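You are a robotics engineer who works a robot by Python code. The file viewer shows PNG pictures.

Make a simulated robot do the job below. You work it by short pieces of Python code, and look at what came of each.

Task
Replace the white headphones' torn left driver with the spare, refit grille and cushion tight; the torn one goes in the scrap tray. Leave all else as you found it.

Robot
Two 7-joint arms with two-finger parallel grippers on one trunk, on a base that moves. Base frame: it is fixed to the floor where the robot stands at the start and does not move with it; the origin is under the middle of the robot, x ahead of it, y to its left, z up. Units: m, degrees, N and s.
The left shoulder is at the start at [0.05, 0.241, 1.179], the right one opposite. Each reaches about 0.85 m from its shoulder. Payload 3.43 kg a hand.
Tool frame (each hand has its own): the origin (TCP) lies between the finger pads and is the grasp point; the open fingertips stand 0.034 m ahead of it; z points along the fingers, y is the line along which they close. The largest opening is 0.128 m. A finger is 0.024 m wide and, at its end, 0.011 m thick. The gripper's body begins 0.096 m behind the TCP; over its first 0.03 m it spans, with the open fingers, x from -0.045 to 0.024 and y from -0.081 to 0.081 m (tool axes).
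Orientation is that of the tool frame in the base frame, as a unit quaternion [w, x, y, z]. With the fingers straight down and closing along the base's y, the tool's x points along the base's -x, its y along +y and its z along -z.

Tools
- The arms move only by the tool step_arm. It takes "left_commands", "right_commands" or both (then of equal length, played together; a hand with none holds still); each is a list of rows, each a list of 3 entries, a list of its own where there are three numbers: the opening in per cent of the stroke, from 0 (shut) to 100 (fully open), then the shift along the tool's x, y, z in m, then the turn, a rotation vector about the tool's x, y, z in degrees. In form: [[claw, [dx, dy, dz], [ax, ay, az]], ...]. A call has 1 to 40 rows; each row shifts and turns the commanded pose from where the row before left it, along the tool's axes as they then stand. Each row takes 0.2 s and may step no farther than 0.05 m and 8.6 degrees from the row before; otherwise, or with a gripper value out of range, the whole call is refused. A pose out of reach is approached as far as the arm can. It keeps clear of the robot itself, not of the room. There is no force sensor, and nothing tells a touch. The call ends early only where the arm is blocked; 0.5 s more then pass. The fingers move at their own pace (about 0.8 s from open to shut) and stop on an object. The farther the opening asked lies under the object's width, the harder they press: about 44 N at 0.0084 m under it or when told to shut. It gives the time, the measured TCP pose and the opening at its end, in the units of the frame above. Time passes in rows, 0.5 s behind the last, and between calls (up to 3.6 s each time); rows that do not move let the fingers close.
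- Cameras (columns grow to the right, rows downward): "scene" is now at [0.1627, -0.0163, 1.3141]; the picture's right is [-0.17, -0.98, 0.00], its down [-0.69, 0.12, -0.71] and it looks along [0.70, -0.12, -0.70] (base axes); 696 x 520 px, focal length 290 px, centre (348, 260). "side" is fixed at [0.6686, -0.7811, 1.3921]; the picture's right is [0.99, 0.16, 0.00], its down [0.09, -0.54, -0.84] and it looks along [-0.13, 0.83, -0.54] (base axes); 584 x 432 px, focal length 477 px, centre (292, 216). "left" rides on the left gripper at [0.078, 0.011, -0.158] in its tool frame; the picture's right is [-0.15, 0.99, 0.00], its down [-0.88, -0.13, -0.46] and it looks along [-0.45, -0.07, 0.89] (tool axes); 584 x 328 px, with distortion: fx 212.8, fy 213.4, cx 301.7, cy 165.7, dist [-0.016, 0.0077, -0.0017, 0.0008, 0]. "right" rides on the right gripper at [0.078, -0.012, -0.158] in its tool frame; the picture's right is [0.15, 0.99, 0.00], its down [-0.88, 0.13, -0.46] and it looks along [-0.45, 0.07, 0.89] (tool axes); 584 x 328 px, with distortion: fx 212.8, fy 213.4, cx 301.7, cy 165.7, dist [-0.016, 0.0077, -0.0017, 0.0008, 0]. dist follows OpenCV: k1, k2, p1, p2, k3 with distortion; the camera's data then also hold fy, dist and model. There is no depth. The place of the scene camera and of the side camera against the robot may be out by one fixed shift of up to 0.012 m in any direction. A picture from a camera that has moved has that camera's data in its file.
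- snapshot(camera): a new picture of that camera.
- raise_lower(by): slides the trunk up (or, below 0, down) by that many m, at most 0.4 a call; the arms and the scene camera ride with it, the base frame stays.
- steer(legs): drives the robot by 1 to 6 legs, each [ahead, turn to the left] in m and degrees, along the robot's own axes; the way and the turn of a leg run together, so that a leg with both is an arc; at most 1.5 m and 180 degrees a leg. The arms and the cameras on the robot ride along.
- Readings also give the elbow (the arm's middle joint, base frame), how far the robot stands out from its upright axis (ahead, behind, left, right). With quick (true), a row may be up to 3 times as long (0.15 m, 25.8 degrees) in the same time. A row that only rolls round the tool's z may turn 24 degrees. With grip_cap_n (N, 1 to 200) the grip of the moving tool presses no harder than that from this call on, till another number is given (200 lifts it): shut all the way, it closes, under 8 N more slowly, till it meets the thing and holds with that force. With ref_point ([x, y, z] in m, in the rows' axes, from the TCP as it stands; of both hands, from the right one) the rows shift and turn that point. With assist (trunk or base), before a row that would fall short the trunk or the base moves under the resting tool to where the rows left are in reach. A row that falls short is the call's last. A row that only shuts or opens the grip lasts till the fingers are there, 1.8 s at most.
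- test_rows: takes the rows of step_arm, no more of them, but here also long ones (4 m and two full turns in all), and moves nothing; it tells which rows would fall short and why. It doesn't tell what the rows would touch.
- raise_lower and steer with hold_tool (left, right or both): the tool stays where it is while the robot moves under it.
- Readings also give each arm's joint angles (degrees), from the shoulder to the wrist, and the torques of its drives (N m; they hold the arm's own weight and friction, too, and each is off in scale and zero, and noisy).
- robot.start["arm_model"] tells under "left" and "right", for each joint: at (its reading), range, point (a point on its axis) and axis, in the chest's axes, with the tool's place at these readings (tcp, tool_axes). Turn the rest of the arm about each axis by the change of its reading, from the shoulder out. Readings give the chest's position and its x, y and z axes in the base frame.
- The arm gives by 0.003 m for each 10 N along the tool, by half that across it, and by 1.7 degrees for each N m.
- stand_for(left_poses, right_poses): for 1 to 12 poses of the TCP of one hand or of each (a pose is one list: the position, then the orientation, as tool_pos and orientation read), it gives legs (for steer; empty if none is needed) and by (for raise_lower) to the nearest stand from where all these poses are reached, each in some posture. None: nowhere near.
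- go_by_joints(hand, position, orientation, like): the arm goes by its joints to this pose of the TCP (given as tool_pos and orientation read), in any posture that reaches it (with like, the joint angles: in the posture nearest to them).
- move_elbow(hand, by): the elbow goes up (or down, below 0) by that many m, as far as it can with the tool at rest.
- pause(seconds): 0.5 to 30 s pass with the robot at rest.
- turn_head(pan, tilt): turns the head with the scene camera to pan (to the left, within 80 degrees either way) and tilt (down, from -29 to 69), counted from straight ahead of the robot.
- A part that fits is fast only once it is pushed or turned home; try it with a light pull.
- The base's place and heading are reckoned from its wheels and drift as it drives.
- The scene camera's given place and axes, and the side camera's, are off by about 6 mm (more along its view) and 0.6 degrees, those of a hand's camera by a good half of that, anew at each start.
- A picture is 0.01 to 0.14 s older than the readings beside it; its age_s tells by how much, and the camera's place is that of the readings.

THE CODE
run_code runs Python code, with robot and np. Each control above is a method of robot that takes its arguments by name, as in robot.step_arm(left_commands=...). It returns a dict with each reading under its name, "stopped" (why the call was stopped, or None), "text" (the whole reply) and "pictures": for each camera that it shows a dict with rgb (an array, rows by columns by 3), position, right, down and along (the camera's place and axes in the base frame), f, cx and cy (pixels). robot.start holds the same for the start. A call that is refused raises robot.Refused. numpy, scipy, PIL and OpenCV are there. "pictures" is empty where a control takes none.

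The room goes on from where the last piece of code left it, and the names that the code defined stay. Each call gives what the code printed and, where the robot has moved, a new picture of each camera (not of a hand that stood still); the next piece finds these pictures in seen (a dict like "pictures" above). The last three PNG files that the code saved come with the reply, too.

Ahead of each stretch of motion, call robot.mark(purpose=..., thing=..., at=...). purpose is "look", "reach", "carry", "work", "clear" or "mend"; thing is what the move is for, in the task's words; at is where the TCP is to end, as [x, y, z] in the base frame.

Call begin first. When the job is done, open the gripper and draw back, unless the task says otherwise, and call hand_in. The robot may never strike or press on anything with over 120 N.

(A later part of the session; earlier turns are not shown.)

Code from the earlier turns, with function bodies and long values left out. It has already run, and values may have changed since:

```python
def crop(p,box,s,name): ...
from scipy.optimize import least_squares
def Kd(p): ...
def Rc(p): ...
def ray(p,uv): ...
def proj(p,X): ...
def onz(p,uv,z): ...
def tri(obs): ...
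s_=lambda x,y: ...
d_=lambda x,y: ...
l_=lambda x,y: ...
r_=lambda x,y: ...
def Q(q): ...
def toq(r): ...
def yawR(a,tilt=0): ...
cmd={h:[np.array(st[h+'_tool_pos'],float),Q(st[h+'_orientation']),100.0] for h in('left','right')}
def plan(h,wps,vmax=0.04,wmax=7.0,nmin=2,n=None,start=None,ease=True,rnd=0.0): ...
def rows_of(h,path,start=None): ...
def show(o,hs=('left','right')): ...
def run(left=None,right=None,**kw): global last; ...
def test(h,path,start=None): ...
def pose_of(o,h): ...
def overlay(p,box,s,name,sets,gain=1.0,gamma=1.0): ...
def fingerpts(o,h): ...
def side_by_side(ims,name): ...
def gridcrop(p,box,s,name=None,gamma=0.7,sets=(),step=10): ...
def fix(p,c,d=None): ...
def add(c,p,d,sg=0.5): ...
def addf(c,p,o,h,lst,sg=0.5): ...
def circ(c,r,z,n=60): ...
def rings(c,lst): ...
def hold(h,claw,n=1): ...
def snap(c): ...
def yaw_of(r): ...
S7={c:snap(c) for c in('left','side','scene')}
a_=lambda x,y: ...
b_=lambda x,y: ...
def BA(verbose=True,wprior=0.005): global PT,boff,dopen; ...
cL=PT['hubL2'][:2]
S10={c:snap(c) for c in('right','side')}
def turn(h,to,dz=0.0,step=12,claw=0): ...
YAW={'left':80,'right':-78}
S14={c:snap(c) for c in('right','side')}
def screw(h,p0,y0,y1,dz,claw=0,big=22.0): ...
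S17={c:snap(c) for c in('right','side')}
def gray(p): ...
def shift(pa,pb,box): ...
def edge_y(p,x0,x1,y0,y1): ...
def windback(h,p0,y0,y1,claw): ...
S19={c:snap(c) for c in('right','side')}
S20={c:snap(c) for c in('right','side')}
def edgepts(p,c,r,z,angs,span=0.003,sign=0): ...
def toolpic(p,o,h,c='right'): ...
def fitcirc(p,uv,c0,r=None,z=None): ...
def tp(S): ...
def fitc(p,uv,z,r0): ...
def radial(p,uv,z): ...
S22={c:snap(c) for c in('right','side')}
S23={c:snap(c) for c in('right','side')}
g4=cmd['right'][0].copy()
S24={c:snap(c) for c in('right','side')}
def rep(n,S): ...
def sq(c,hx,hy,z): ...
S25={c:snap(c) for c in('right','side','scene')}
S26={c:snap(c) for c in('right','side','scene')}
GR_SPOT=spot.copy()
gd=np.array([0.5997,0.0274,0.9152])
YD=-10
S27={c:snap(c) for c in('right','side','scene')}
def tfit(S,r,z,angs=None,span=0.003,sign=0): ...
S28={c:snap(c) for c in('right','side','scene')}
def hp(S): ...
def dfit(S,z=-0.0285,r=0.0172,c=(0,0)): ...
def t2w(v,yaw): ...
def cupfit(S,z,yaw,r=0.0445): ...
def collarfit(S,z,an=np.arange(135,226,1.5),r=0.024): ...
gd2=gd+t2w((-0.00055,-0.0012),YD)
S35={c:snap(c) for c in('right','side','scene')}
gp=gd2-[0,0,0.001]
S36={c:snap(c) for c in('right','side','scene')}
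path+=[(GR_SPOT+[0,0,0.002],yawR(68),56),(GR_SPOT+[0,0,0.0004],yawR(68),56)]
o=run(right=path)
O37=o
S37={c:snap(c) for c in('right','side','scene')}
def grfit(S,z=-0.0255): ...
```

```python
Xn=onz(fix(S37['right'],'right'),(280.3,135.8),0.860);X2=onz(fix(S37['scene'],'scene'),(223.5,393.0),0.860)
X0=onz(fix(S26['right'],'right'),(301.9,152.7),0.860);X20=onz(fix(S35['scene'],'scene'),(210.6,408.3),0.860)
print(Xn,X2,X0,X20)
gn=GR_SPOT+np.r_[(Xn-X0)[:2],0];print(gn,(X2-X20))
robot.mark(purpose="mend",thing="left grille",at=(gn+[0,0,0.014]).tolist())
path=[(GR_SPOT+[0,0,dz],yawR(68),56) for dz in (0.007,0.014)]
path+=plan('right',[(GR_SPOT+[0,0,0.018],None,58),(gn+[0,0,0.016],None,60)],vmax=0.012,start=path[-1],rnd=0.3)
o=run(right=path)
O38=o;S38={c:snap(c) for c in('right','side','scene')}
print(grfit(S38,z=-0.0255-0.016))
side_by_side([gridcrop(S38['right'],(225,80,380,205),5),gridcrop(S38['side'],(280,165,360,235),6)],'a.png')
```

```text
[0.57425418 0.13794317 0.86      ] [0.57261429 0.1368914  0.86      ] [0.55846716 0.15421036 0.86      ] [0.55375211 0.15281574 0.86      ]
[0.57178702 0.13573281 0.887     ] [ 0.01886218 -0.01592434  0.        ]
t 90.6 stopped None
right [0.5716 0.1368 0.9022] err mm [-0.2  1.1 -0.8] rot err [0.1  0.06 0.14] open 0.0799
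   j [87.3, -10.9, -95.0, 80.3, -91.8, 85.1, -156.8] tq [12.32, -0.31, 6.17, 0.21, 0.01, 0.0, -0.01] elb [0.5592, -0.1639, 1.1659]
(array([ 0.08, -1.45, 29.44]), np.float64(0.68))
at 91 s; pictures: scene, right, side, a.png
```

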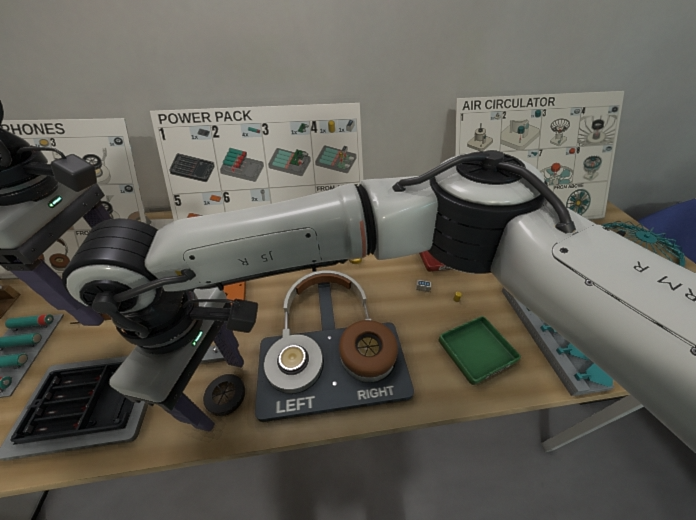

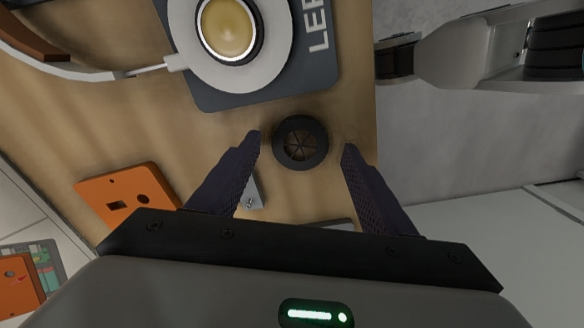

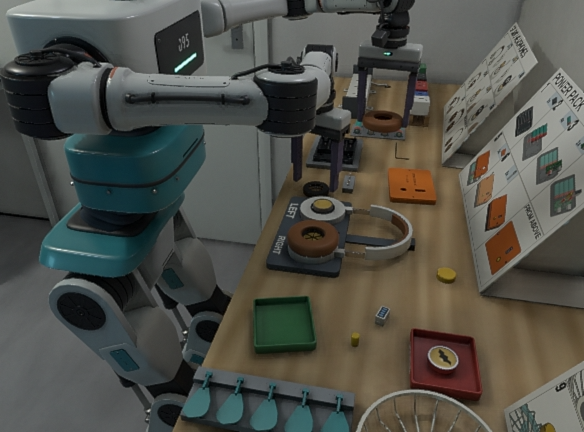

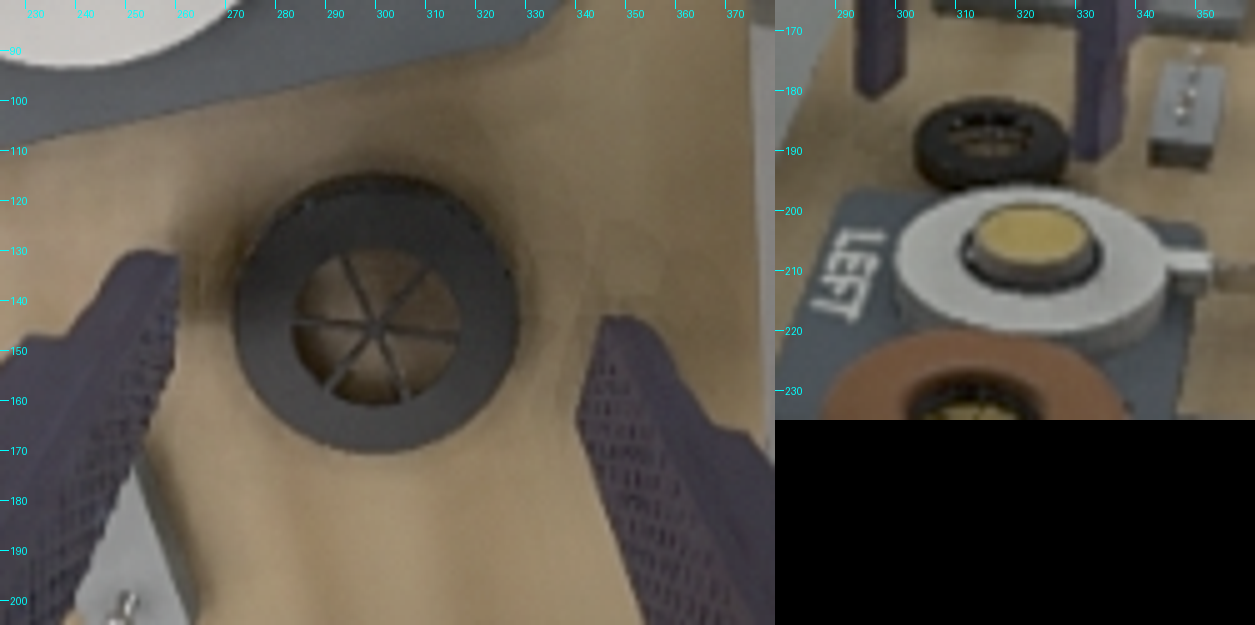

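```python
gn=gn+t2w((-0.00077,-0.00184),68)+[0,0,0.0003]
robot.mark(purpose="reach",thing="left grille",at=gn.tolist())
o=run(right=[(gn+[0,0,dz],yawR(68),60) for dz in (0.012,0.007,0.003,0.0)])
O39=o;S39={c:snap(c) for c in('right','side','scene')}
f,s=grfit(S39);print(f,s)
if np.hypot(f[0]-0.85,f[1]-0.39)<1.5 and s<1.0:
    o=run(right=hold('right',0),grip_cap_n=30)
    O40=o;S40={c:snap(c) for c in('right','side','scene')}
    print(grfit(S40))
    side_by_side([gridcrop(S25['right'],(245,100,360,195),5.5),gridcrop(S40['right'],(245,100,360,195),5.5)],'a.png')
    gridcrop(S40['right'],(170,0,300,90),9,'b.png')
```

```text
t 91.9 stopped None
right [0.5738 0.1343 0.8874] err mm [ 0.6 -0.   0.1] rot err [-0.06  0.1   0.14] open 0.0767
   j [85.9, -10.8, -96.4, 79.9, -93.0, 83.7, -157.1] tq [12.13, -0.52, 6.01, 0.68, -0.06, -0.02, 0.04] elb [0.5586, -0.1638, 1.1553]
[ 0.93  0.09 29.41] 0.65
t 93.0 stopped None
right [0.5737 0.1342 0.8873] err mm [ 0.5 -0.1  0. ] rot err [-0.06  0.1   0.14] open 0.0571
   j [85.9, -10.8, -96.4, 79.9, -93.0, 83.7, -157.1] tq [12.12, -0.35, 6.16, 0.18, -0.02, 0.0, 0.06] elb [0.559, -0.1634, 1.1542]
(array([ 1.1 ,  0.33, 29.47]), np.float64(0.83))
at 93 s; pictures: scene, right, side, a.png, b.png
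```

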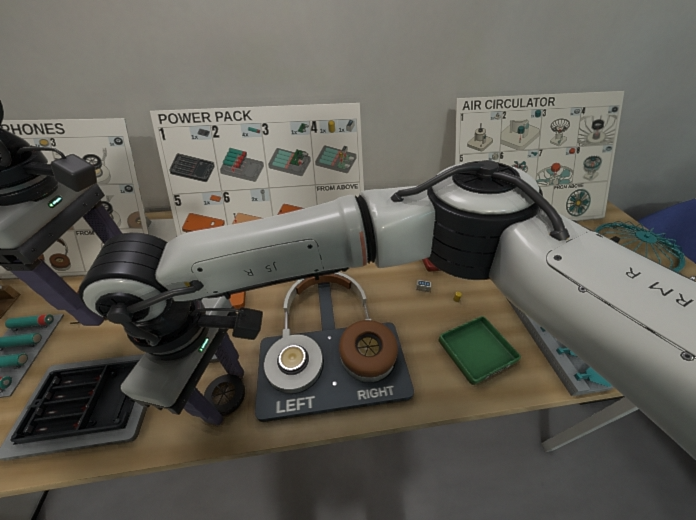

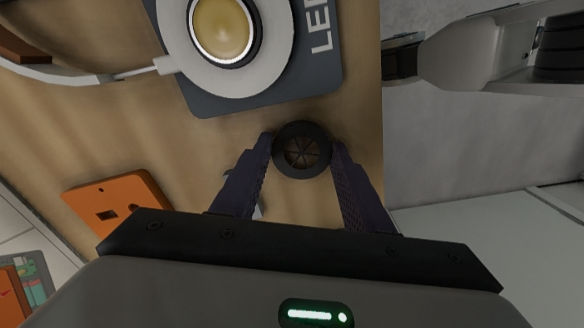

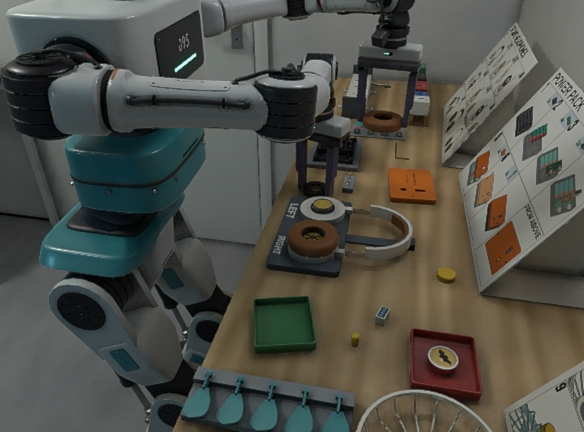

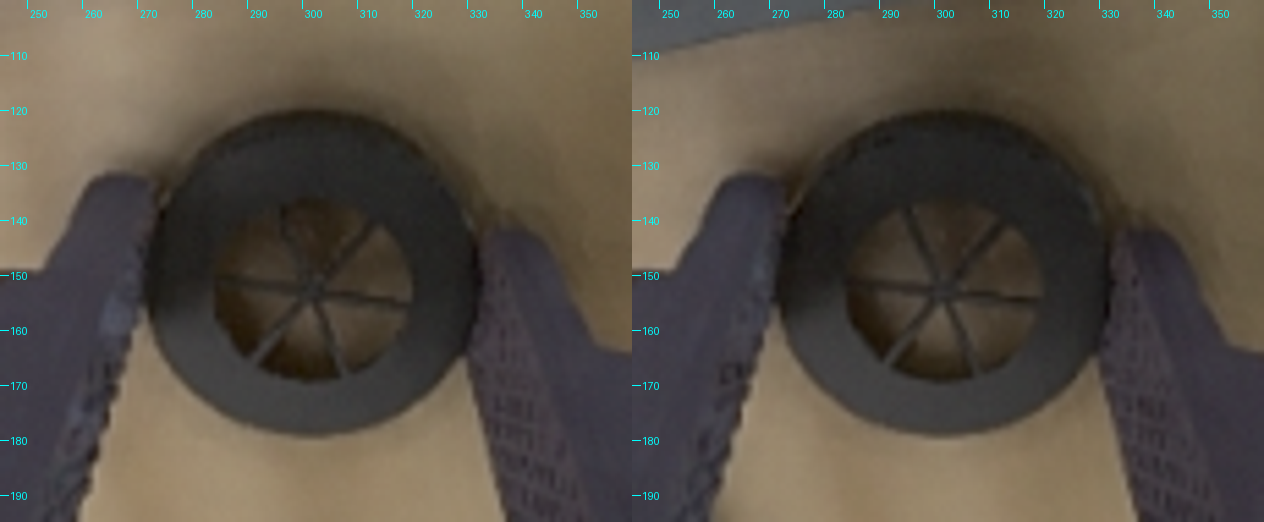

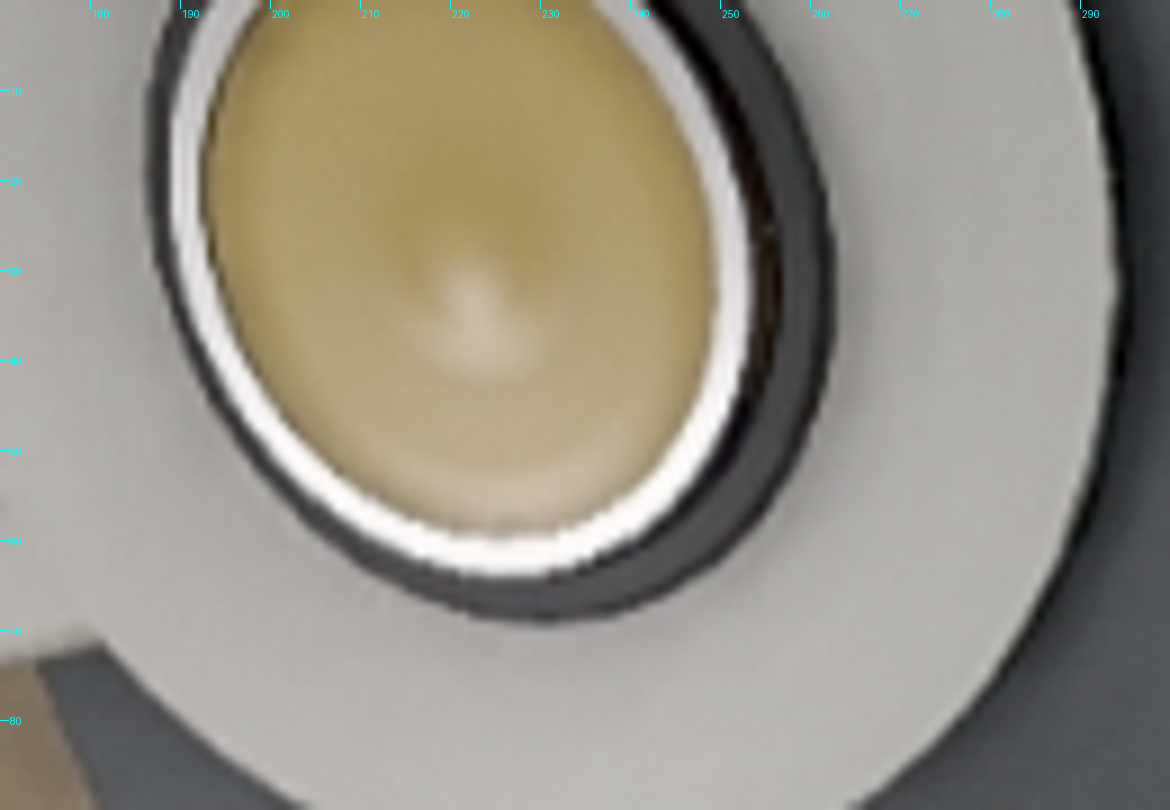

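```python
def ring_world(p,c,r,z,an,sign,span=0.003,img=None,it=3):
    q=dict(p)
    if img=='y':
        rgb=p['rgb'].astype(np.float32);q['rgb']=np.repeat(((rgb[...,0]+rgb[...,1])/2-rgb[...,2])[...,None],3,2)
    c=np.array(c,float)
    for k in range(it):
        a=np.radians(an);uv=proj(p,np.c_[c[0]+(r+span)*np.cos(a),c[1]+(r+span)*np.sin(a),np.full(len(a),z)]);a=a[(uv[:,1]>3)&(uv[:,1]<p['rgb'].shape[0]-3)]
        e=edgepts(q,c,r,z,a,span=span,sign=sign);X=np.array([onz(p,u,z) for u in e])
        s=least_squares(lambda x:(np.hypot(X[:,0]-x[0],X[:,1]-x[1])-x[2])*1000,[c[0],c[1],r],loss='cauchy',f_scale=0.2,x_scale=0.001);c=s.x[:2]
    return s.x*1000
an=np.arange(0,360,2.)
for n,S in ((26,S26),(37,S37),(38,S38),(40,S40)):
    for cam in('right','scene','side'):
        p=fix(S[cam],cam)
        d=ring_world(p,cL+[0,0.001],0.0175,0.8855,an,-1,img='y',span=0.005)
        c=ring_world(p,d[:2]/1000,0.0445,0.876,an,-1,span=0.004)
        k=ring_world(p,d[:2]/1000,0.024,0.877,an if cam=='right' else (np.arange(100,330,2.) if cam=='scene' else np.arange(170,370,2.)),1,span=0.003)
        print(n,cam,'driver',d.round(1),'cup',c.round(1),'collar',k.round(1),'driver-cup',(d-c)[:2].round(1),'driver-collar',(d-k)[:2].round(1))
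side_by_side([gridcrop(S26['scene'],(272,338,316,382),13),gridcrop(S40['scene'],(272,338,316,382),13)],'a.png')
side_by_side([gridcrop(S26['side'],(305,192,341,220),17),gridcrop(S40['side'],(305,192,341,220),17)],'b.png')
side_by_side([gridcrop(S27['right'],(270,115,335,180),9),gridcrop(S36['right'],(270,115,335,180),9)],'c.png')
```

```text
26 right driver [603.6  28.5  17.8] cup [602.9  28.4  45.6] collar [602.3  29.   24.3] driver-cup [0.7 0.1] driver-collar [ 1.3 -0.5]
26 scene driver [600.2  27.6  17. ] cup [599.7  27.7  45.6] collar [599.6  27.5  24.6] driver-cup [ 0.5 -0.1] driver-collar [0.6 0.1]
26 side driver [600.9  26.9  17.5] cup [600.1  27.1  45.3] collar [600.3  26.7  24.2] driver-cup [ 0.7 -0.2] driver-collar [0.6 0.2]
37 right driver [601.1  30.2  18. ] cup [600.9  29.4  46. ] collar [600.1  30.4  24.3] driver-cup [0.1 0.8] driver-collar [ 0.9 -0.2]
37 scene driver [599.2  29.2  17. ] cup [599.1  28.6  45.6] collar [599.1  28.5  24.8] driver-cup [0.1 0.6] driver-collar [0.1 0.6]
37 side driver [599.7  28.6  17.4] cup [599.5  28.4  45.3] collar [599.7  28.   24.3] driver-cup [0.2 0.2] driver-collar [-0.   0.6]
38 right driver [601.2  29.   18.1] cup [601.   28.1  46. ] collar [599.7  29.3  23.6] driver-cup [0.3 0.9] driver-collar [ 1.6 -0.3]
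38 scene driver [599.3  29.3  17. ] cup [599.3  28.7  45.6] collar [599.4  28.6  24.7] driver-cup [0.1 0.6] driver-collar [-0.   0.7]
38 side driver [599.8  28.8  17.3] cup [599.5  28.4  45.3] collar [599.7  28.   24.3] driver-cup [0.3 0.4] driver-collar [0.1 0.7]
40 right driver [600.   29.3  18. ] cup [599.8  28.5  45.9] collar [598.5  29.5  23.7] driver-cup [0.2 0.8] driver-collar [ 1.5 -0.3]
40 scene driver [599.3  29.3  17. ] cup [599.2  28.7  45.6] collar [599.3  28.7  24.7] driver-cup [0.1 0.6] driver-collar [-0.   0.7]
40 side driver [599.8  28.7  17.4] cup [599.5  28.4  45.3] collar [599.7  28.   24.3] driver-cup [0.3 0.3] driver-collar [0.1 0.7]
at 93 s; pictures: a.png, b.png, c.png
```

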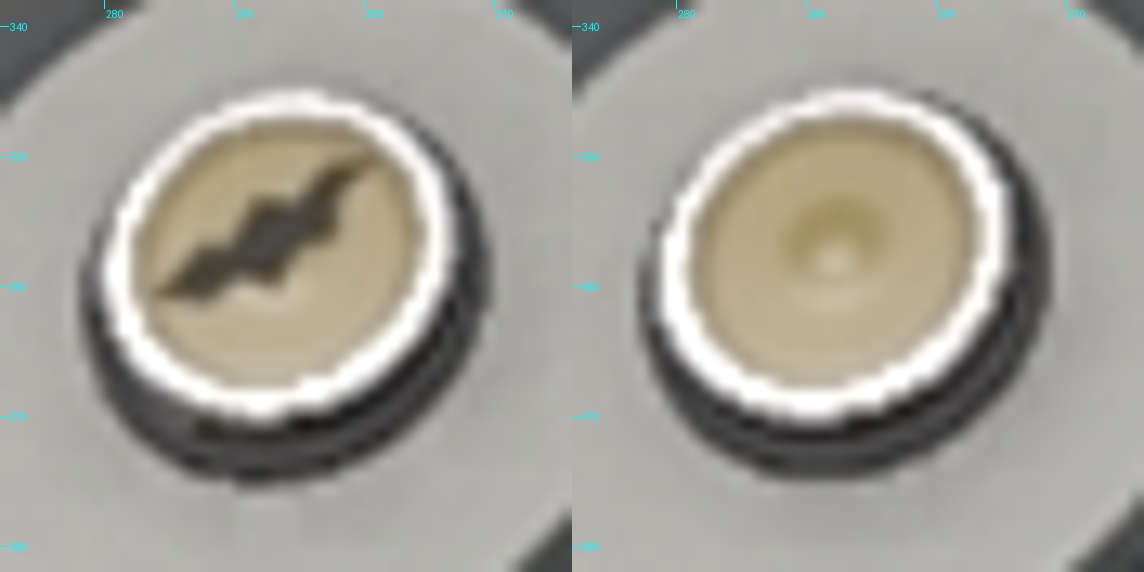

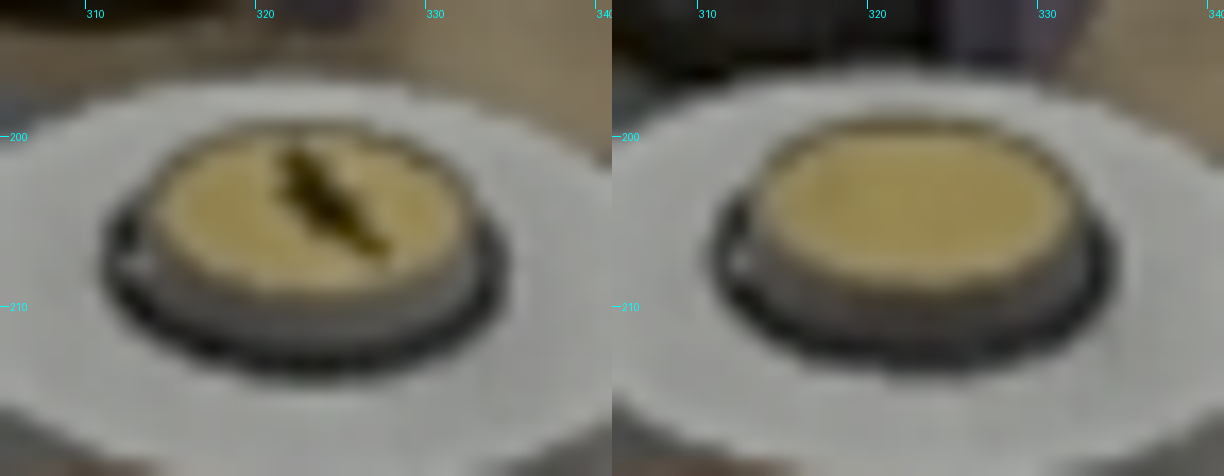

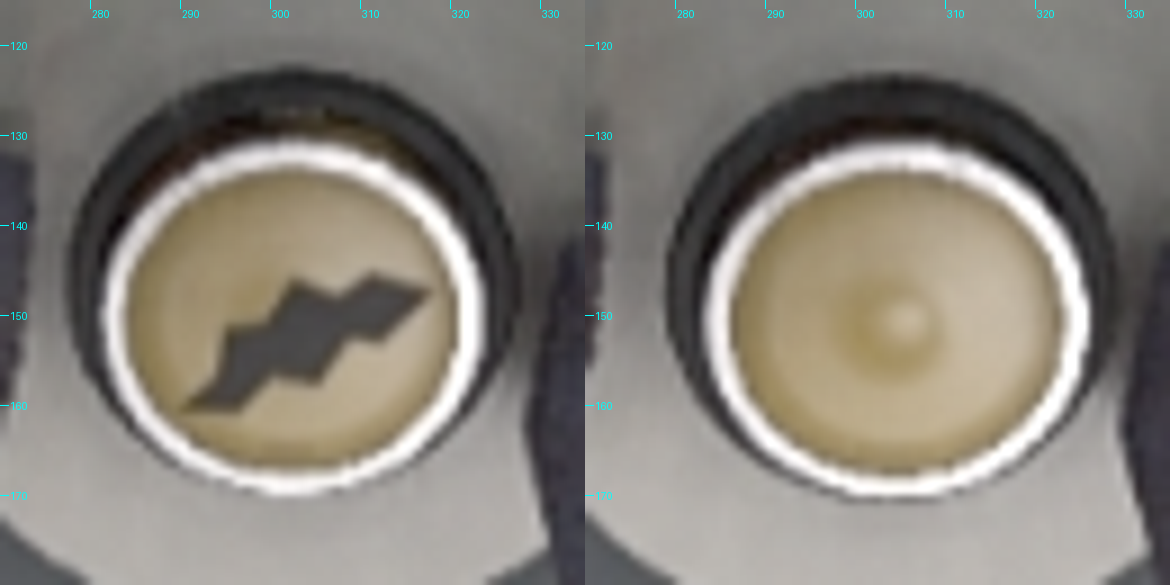

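```python
g5=g4+[-0.0005,0.0008,0]
robot.mark(purpose="carry",thing="left grille",at=g5.tolist())
path=plan('right',[(np.r_[gn[:2],0.946],None,0),(np.r_[g5[:2],0.95],yawR(75),0),(g5+[0,0,0.014],None,0)],vmax=0.022,rnd=0.7)
path+=[(g5+[0,0,0.010],yawR(75),0)]
print([p[0].round(3).tolist() for p in path])
o=run(right=path);YAW['right']=75
O41=o;S41={c:snap(c) for c in('right','side','scene')}
for S,dz in ((S14,-0.0034),(S17,-0.0016),(S20,-0.0006),(S23,0),(S24,0.004),(S41,0.010)): print(grfit(S),cupfit(S,-0.0385-dz,75))
side_by_side([gridcrop(S24['right'],(245,90,360,195),5.5),gridcrop(S41['right'],(245,90,360,195),5.5)],'a.png')
side_by_side([gridcrop(S24['side'],(297,180,349,225),11),gridcrop(S41['side'],(297,180,349,225),11)],'b.png')
```

```text
[[0.573, 0.134, 0.894], [0.573, 0.134, 0.91], [0.573, 0.134, 0.93], [0.575, 0.128, 0.944], [0.579, 0.111, 0.947], [0.584, 0.091, 0.948], [0.588, 0.072, 0.948], [0.593, 0.052, 0.949], [0.597, 0.035, 0.947], [0.599, 0.028, 0.939], [0.599, 0.028, 0.932], [0.599, 0.028, 0.928]]
t 95.9 stopped None
right [0.5996 0.0291 0.9276] err mm [ 0.5  1.  -0.6] rot err [0.   0.   0.05] open 0.0571
   j [89.8, 9.0, -92.8, 96.9, -90.5, 87.2, -167.3] tq [12.38, 0.36, 6.16, 0.22, -0.12, -0.05, 0.08] elb [0.5671, -0.2701, 1.1778]
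(array([ 0.84,  0.45, 29.71]), np.float64(0.69)) (array([2.000e-02, 4.000e-01, 4.519e+01]), np.float64(0.34))
(array([ 1.27,  0.36, 29.58]), np.float64(0.78)) (array([ 0.89,  0.34, 45.17]), np.float64(0.38))
(array([ 1.05,  0.32, 29.47]), np.float64(0.7)) (array([ 0.76,  0.29, 44.99]), np.float64(0.43))
(array([ 0.98,  0.34, 29.49]), np.float64(0.69)) (array([ 0.16,  0.56, 45.03]), np.float64(0.39))
(array([ 1.01,  0.32, 29.47]), np.float64(0.64)) (array([ 0.42,  0.8 , 45.05]), np.float64(0.39))
(array([ 1.04,  0.24, 29.35]), np.float64(0.94)) (array([-0.38,  0.12, 44.79]), np.float64(0.85))
at 96 s; pictures: scene, right, side, a.png, b.png
```

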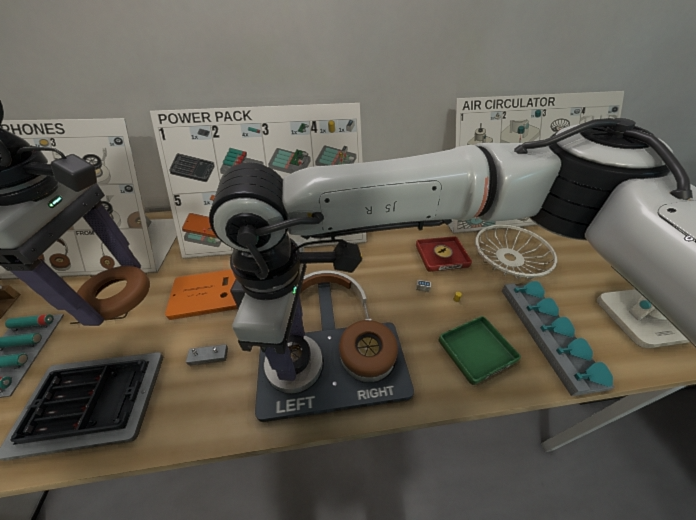

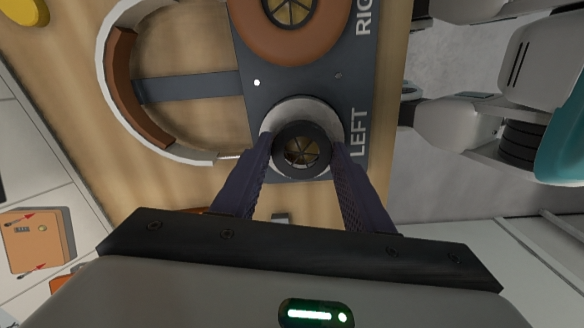

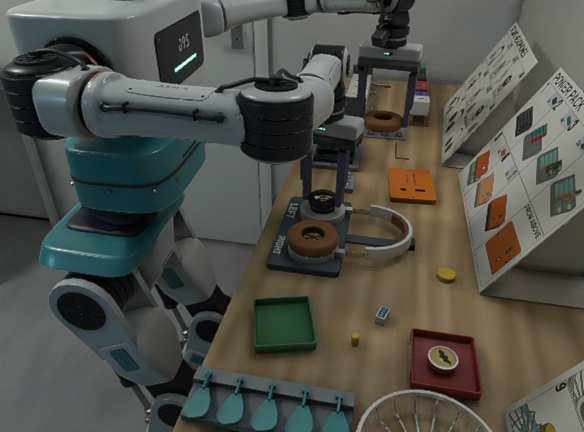

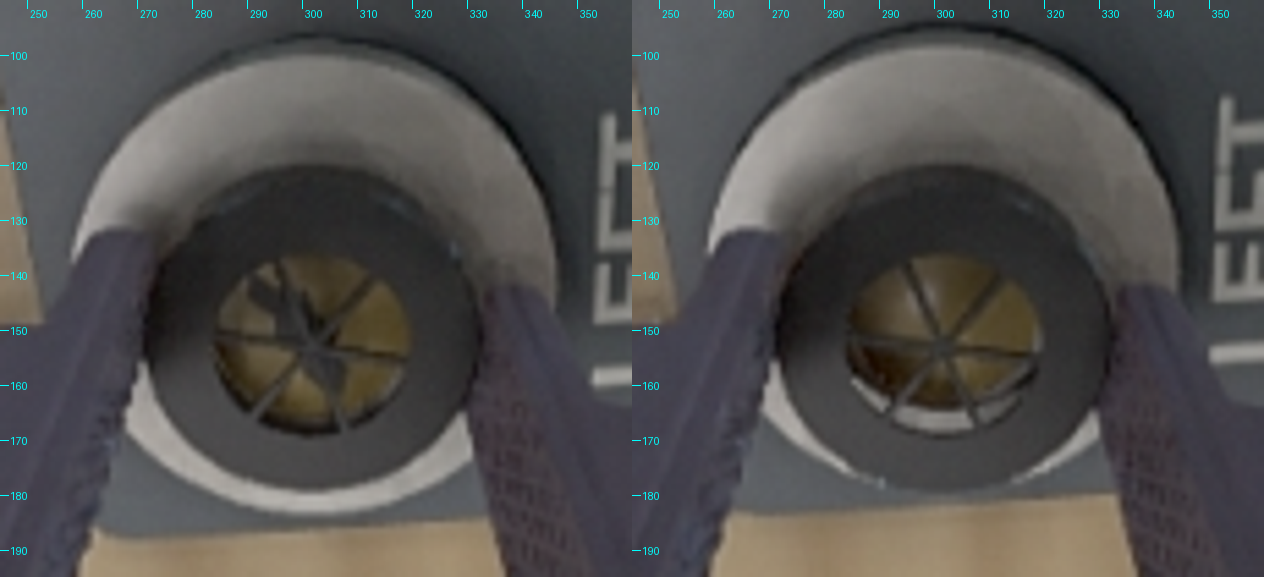

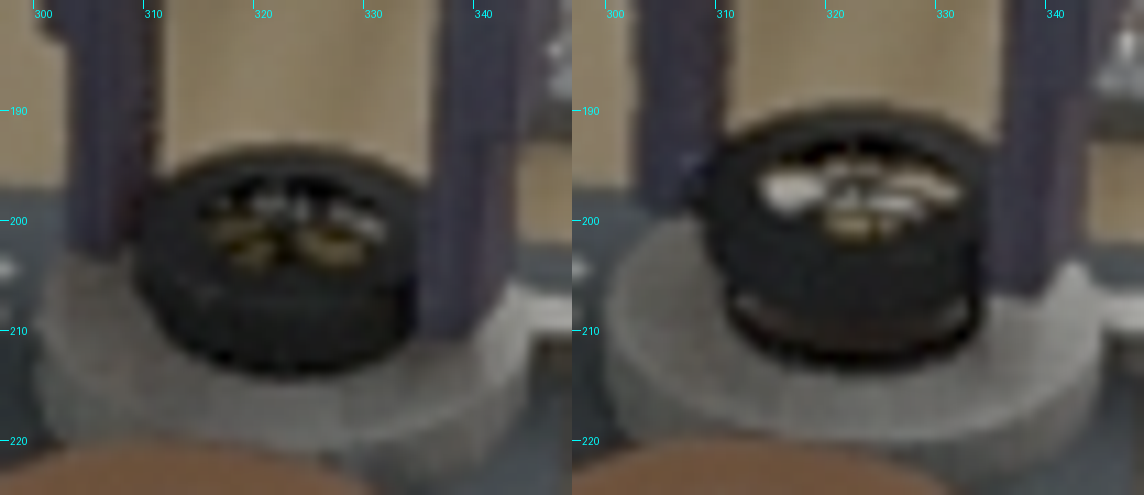

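```python
def cupfit2(S,yaw,z0=-0.04,R0=45.05):
    z=z0
    for k in range(3):
        f,s=cupfit(S,z,yaw);z=z-(R0/f[2]-1)*(0.158-z)
    f,s=cupfit(S,z,yaw);return f[:2],round(z*1000,1),s
for n,S,y in ((10,S10,-90),(14,S14,75),(17,S17,75),(20,S20,75),(23,S23,75),(24,S24,75),(41,S41,75)): print(n,cupfit2(S,y,-0.049 if n==41 else -0.038))
g5=g5+t2w((-0.0003,-0.0002),75)
robot.mark(purpose="carry",thing="left grille",at=g5.tolist())
o=run(right=[(g5+[0,0,dz],yawR(75),0) for dz in (0.007,0.004,0.002,0.0,-0.001)])
O42=o;S42={c:snap(c) for c in('right','side','scene')}
print(grfit(S42),cupfit2(S42,75));rep(23,S23);rep(42,S42)
side_by_side([gridcrop(S23['right'],(245,90,360,195),5.5),gridcrop(S42['right'],(245,90,360,195),5.5)],'a.png')
side_by_side([gridcrop(S23['side'],(297,180,349,225),11),gridcrop(S42['side'],(297,180,349,225),11)],'b.png')
```

```text
10 (array([-0.21,  0.3 ]), np.float64(-34.2), np.float64(0.13))
14 (array([-0.23,  0.36]), np.float64(-34.5), np.float64(0.35))
17 (array([0.69, 0.31]), np.float64(-36.4), np.float64(0.39))
20 (array([0.85, 0.3 ]), np.float64(-38.1), np.float64(0.43))
23 (array([0.21, 0.57]), np.float64(-38.6), np.float64(0.39))
24 (array([0.42, 0.8 ]), np.float64(-42.5), np.float64(0.39))
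41 (array([0.19, 0.13]), np.float64(-50.2), np.float64(1.11))
t 97.1 stopped None
right [0.5992 0.0277 0.9172] err mm [ 0. -0.  0.] rot err [0.   0.   0.05] open 0.0571
   j [88.8, 9.0, -93.7, 96.7, -91.6, 86.3, -167.3] tq [12.51, -0.63, 6.45, -0.28, -0.08, -0.11, -0.01] elb [0.5686, -0.2697, 1.1705]
(array([ 1.09,  0.31, 29.39]), np.float64(0.77)) (array([0.41, 0.13]), np.float64(-39.8), np.float64(0.41))
23 Rcush [-0.3  -0.22] band L [-0.18  0.35] grille top 195.03 bottom 213.79 far gap 12.3
42 Rcush [-0.04 -0.41] band L [-0.01 -0.19] grille top 194.53 bottom 213.43 far gap 11.83
at 97 s; pictures: scene, right, side, a.png, b.png
```

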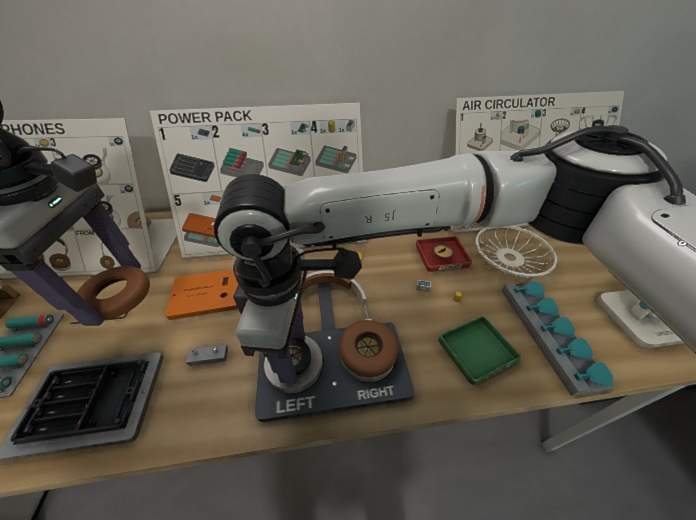

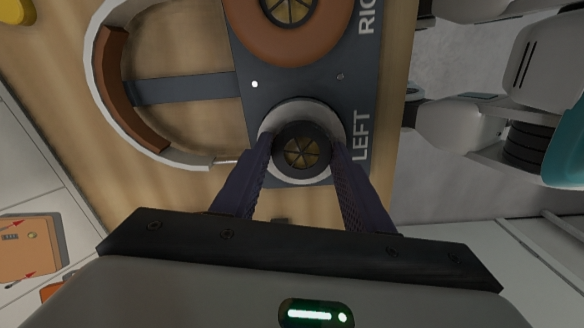

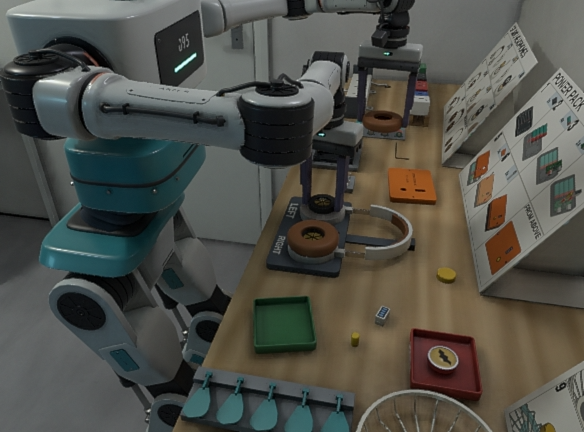

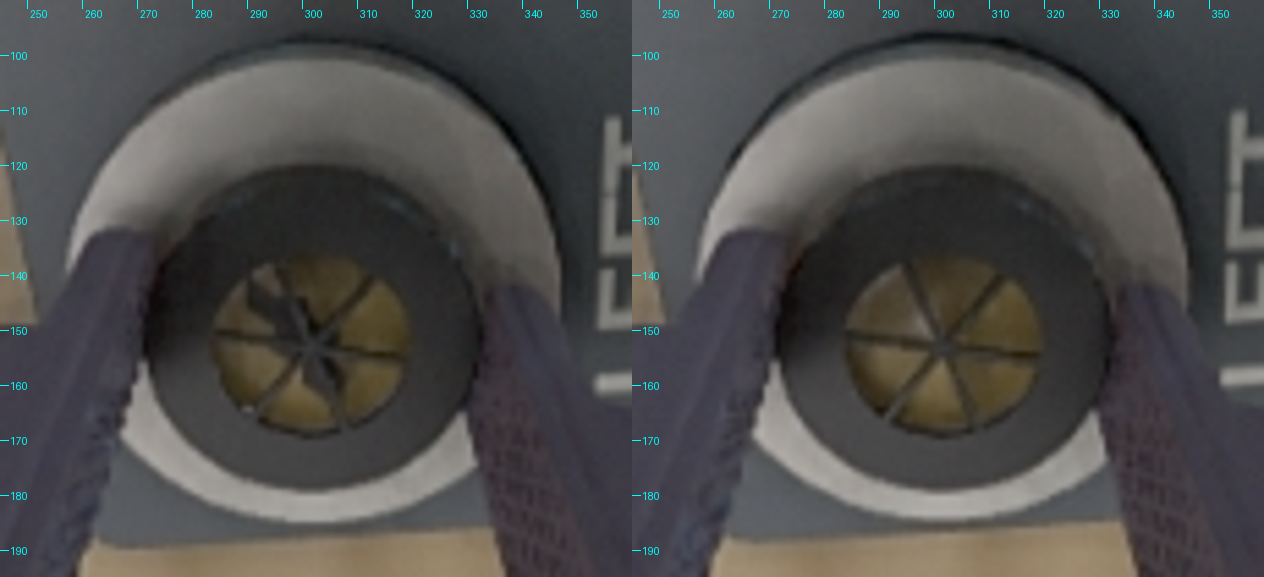

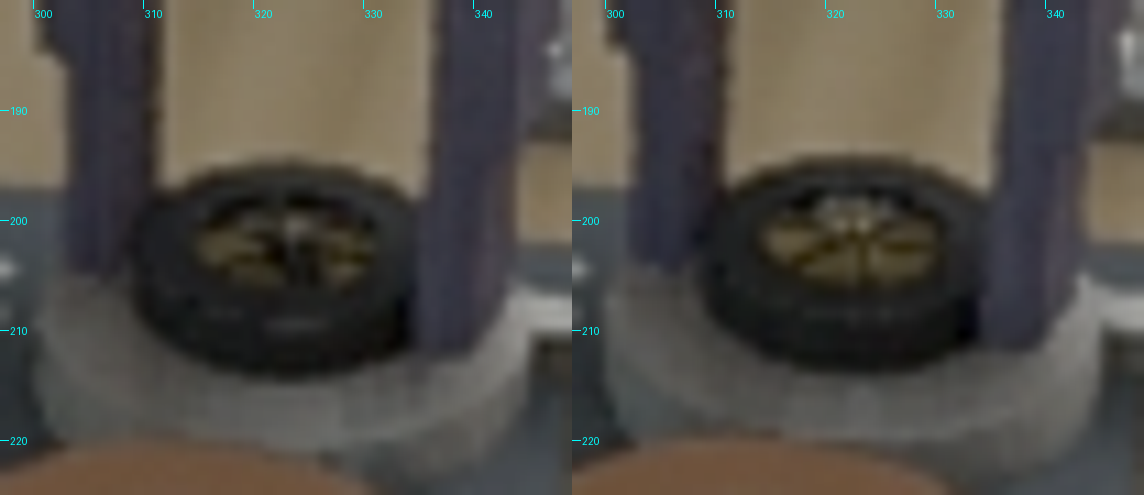

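```python
g6=g5-[0,0,0.0024]
robot.mark(purpose="work",thing="left grille",at=(g6-[0,0,0.001]).tolist())
o=run(right=[(g6,yawR(75),0)]+screw('right',g6,75,-255,-0.0009))
O43=o;S43={c:snap(c) for c in('right','side','scene')}
print(grfit(S43),cupfit2(S43,-255));rep(42,S42);rep(43,S43);rep(22,S22);print(grfit(S22),cupfit2(S22,-255))
side_by_side([gridcrop(S22['right'],(245,90,360,195),5.5),gridcrop(S43['right'],(245,90,360,195),5.5)],'a.png')
side_by_side([gridcrop(S22['side'],(297,180,349,225),11),gridcrop(S43['side'],(297,180,349,225),11)],'b.png')
```

```text
t 101.0 stopped None
right [0.5999 0.0268 0.9159] err mm [ 0.7 -0.9  1. ] rot err [-0.25  0.05 -0.21] open 0.0571
   j [82.3, 9.0, -86.9, 96.6, -97.3, 92.9, 162.3] tq [11.36, -0.67, 5.84, 0.76, -0.19, -0.28, 0.09] elb [0.565, -0.2679, 1.1409]
(array([ 1.15,  0.31, 29.33]), np.float64(0.27)) (array([0.83, 0.22]), np.float64(-38.0), np.float64(0.16))
42 Rcush [-0.04 -0.41] band L [-0.01 -0.19] grille top 194.53 bottom 213.43 far gap 11.83
43 Rcush [-0.89 -0.35] band L [-0.56 -0.02] grille top 195.29 bottom 213.83 far gap 13.28
22 Rcush [-0.41 -0.21] band L [0.03 0.29] grille top 195.33 bottom 213.85 far gap 13.02
(array([ 0.9 ,  0.65, 29.36]), np.float64(0.36)) (array([0.49, 0.59]), np.float64(-38.3), np.float64(0.14))
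at 101 s; pictures: scene, right, side, a.png, b.png
```

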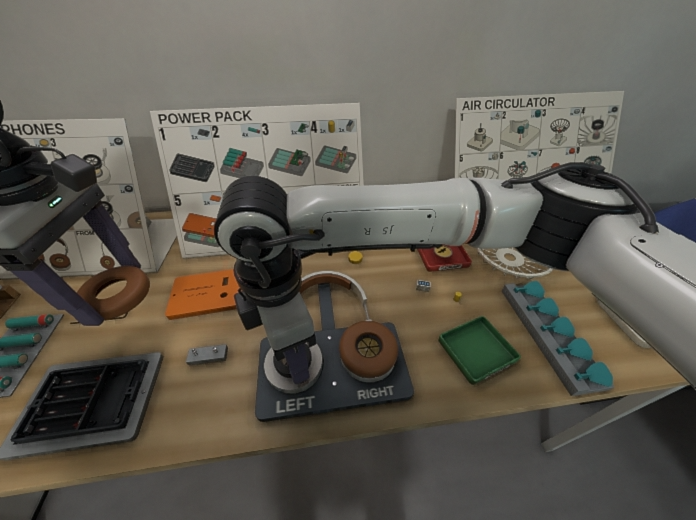

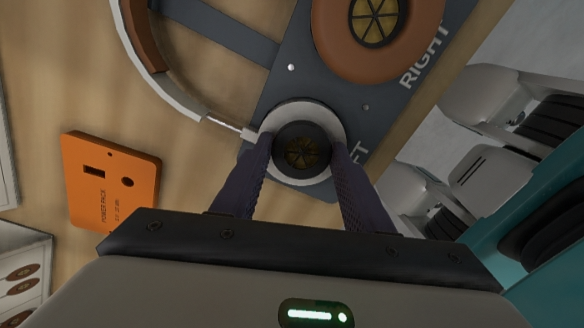

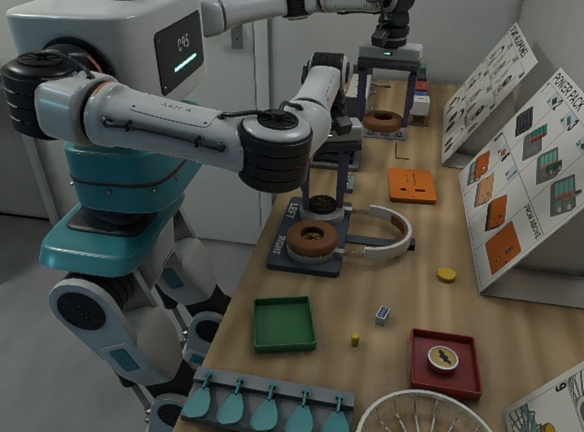

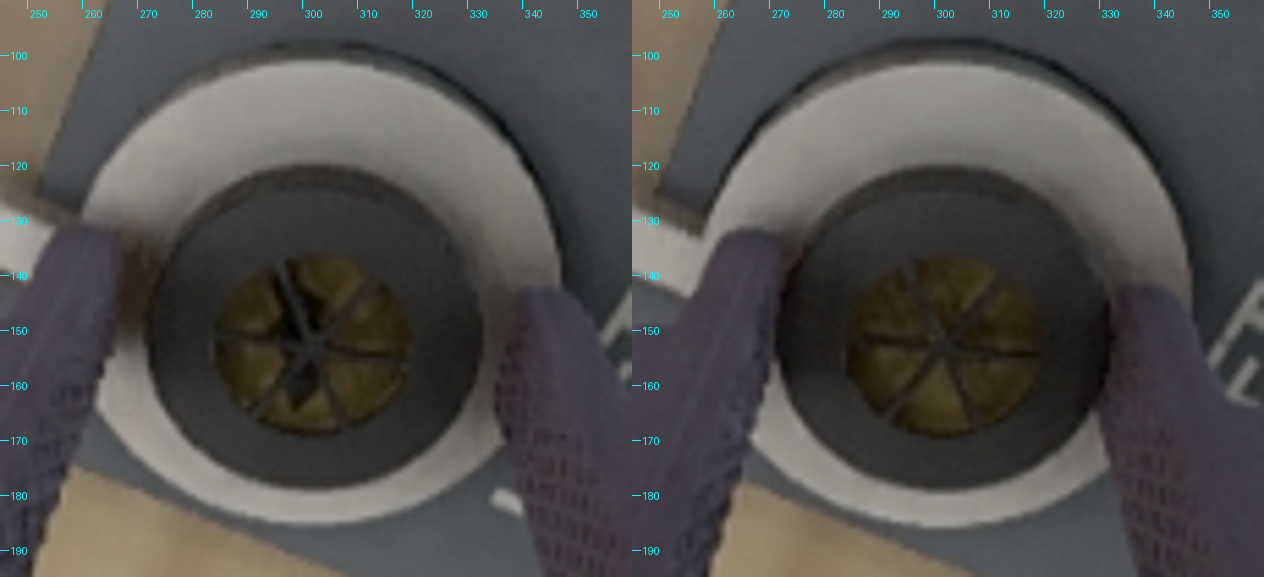

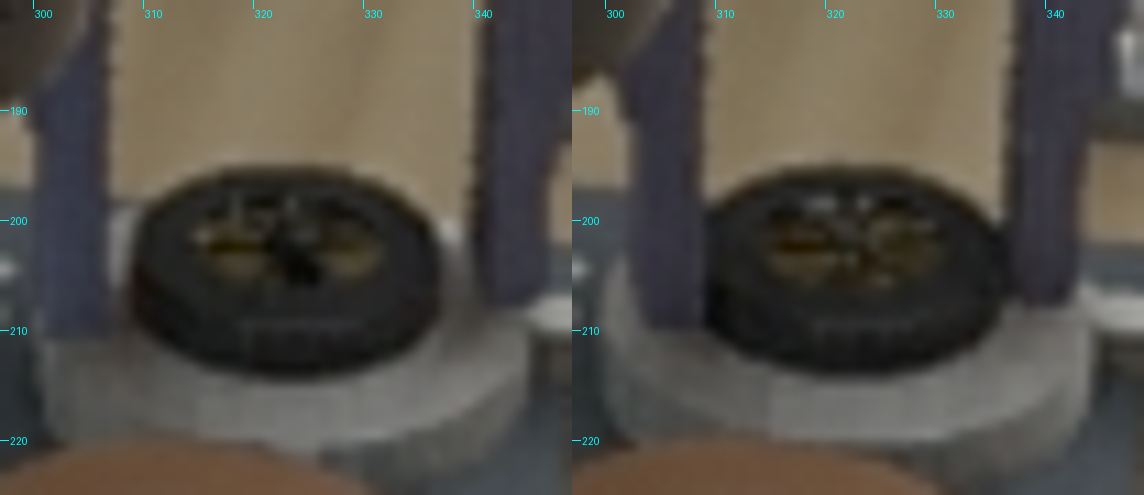

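```python
g7=cmd['right'][0].copy();g7[:2]=[0.5994,0.0275];g7[2]+=0.0003
robot.mark(purpose="work",thing="left grille",at=(g7-[0,0,0.001]).tolist())
o=run(right=hold('right',54)+[(g7,yawR(-249),54)]+windback('right',g7,-249,75,54))
O44=o;S44={c:snap(c) for c in('right','side','scene')}
f,s=grfit(S44);print(f,s,cupfit2(S44,75));rep(44,S44)
if np.hypot(f[0]-0.85,f[1]-0.39)<1.5:
    o=run(right=hold('right',0)+screw('right',g7,75,-255,-0.0012))
    O45=o;S45={c:snap(c) for c in('right','side','scene')}
    print(grfit(S45),cupfit2(S45,-255));rep(45,S45);rep(19,S19);print(grfit(S19),cupfit2(S19,-255))
    side_by_side([gridcrop(S19['right'],(245,90,360,195),5.5),gridcrop(S45['right'],(245,90,360,195),5.5)],'a.png')
    side_by_side([gridcrop(S19['side'],(297,180,349,225),11),gridcrop(S45['side'],(297,180,349,225),11)],'b.png')
```

```text
t 105.6 stopped None
right [0.5999 0.0289 0.9144] err mm [ 0.5  1.4 -0.8] rot err [ 0.16 -0.02 -0.11] open 0.0693
   j [88.1, 9.0, -93.3, 96.7, -92.3, 86.6, -167.2] tq [12.37, -0.42, 6.36, 0.31, -0.01, 0.04, -0.02] elb [0.5672, -0.2701, 1.1685]
[ 0.27  1.56 29.53] 0.4 (array([-0.42,  1.45]), np.float64(-37.2), np.float64(0.4))
44 Rcush [-0.74 -0.39] band L [-0.47 -0.1 ] grille top 195.23 bottom 213.93 far gap 13.13
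t 110.2 stopped None
right [0.6003 0.0274 0.9141] err mm [ 0.9 -0.1  0.1] rot err [ 0.16  0.02 -0.21] open 0.0567
   j [82.1, 9.2, -87.1, 96.8, -97.5, 92.4, 162.3] tq [12.45, -0.96, 6.43, 0.84, -0.08, 0.11, 0.05] elb [0.5636, -0.2689, 1.1423]
(array([ 0.31,  0.36, 29.44]), np.float64(0.16)) (array([-0.4 ,  0.25]), np.float64(-36.3), np.float64(0.12))
45 Rcush [-1.21 -0.19] band L [-0.2   0.61] grille top 195.78 bottom 214.36 far gap 13.81
19 Rcush [-0.67 -0.34] band L [-0.51 -0.07] grille top 195.48 bottom 214.1 far gap 13.64
(array([ 1.27,  1.52, 29.31]), np.float64(0.16)) (array([1.04, 1.54]), np.float64(-37.6), np.float64(0.18))
at 110 s; pictures: scene, side, a.png, b.png
```

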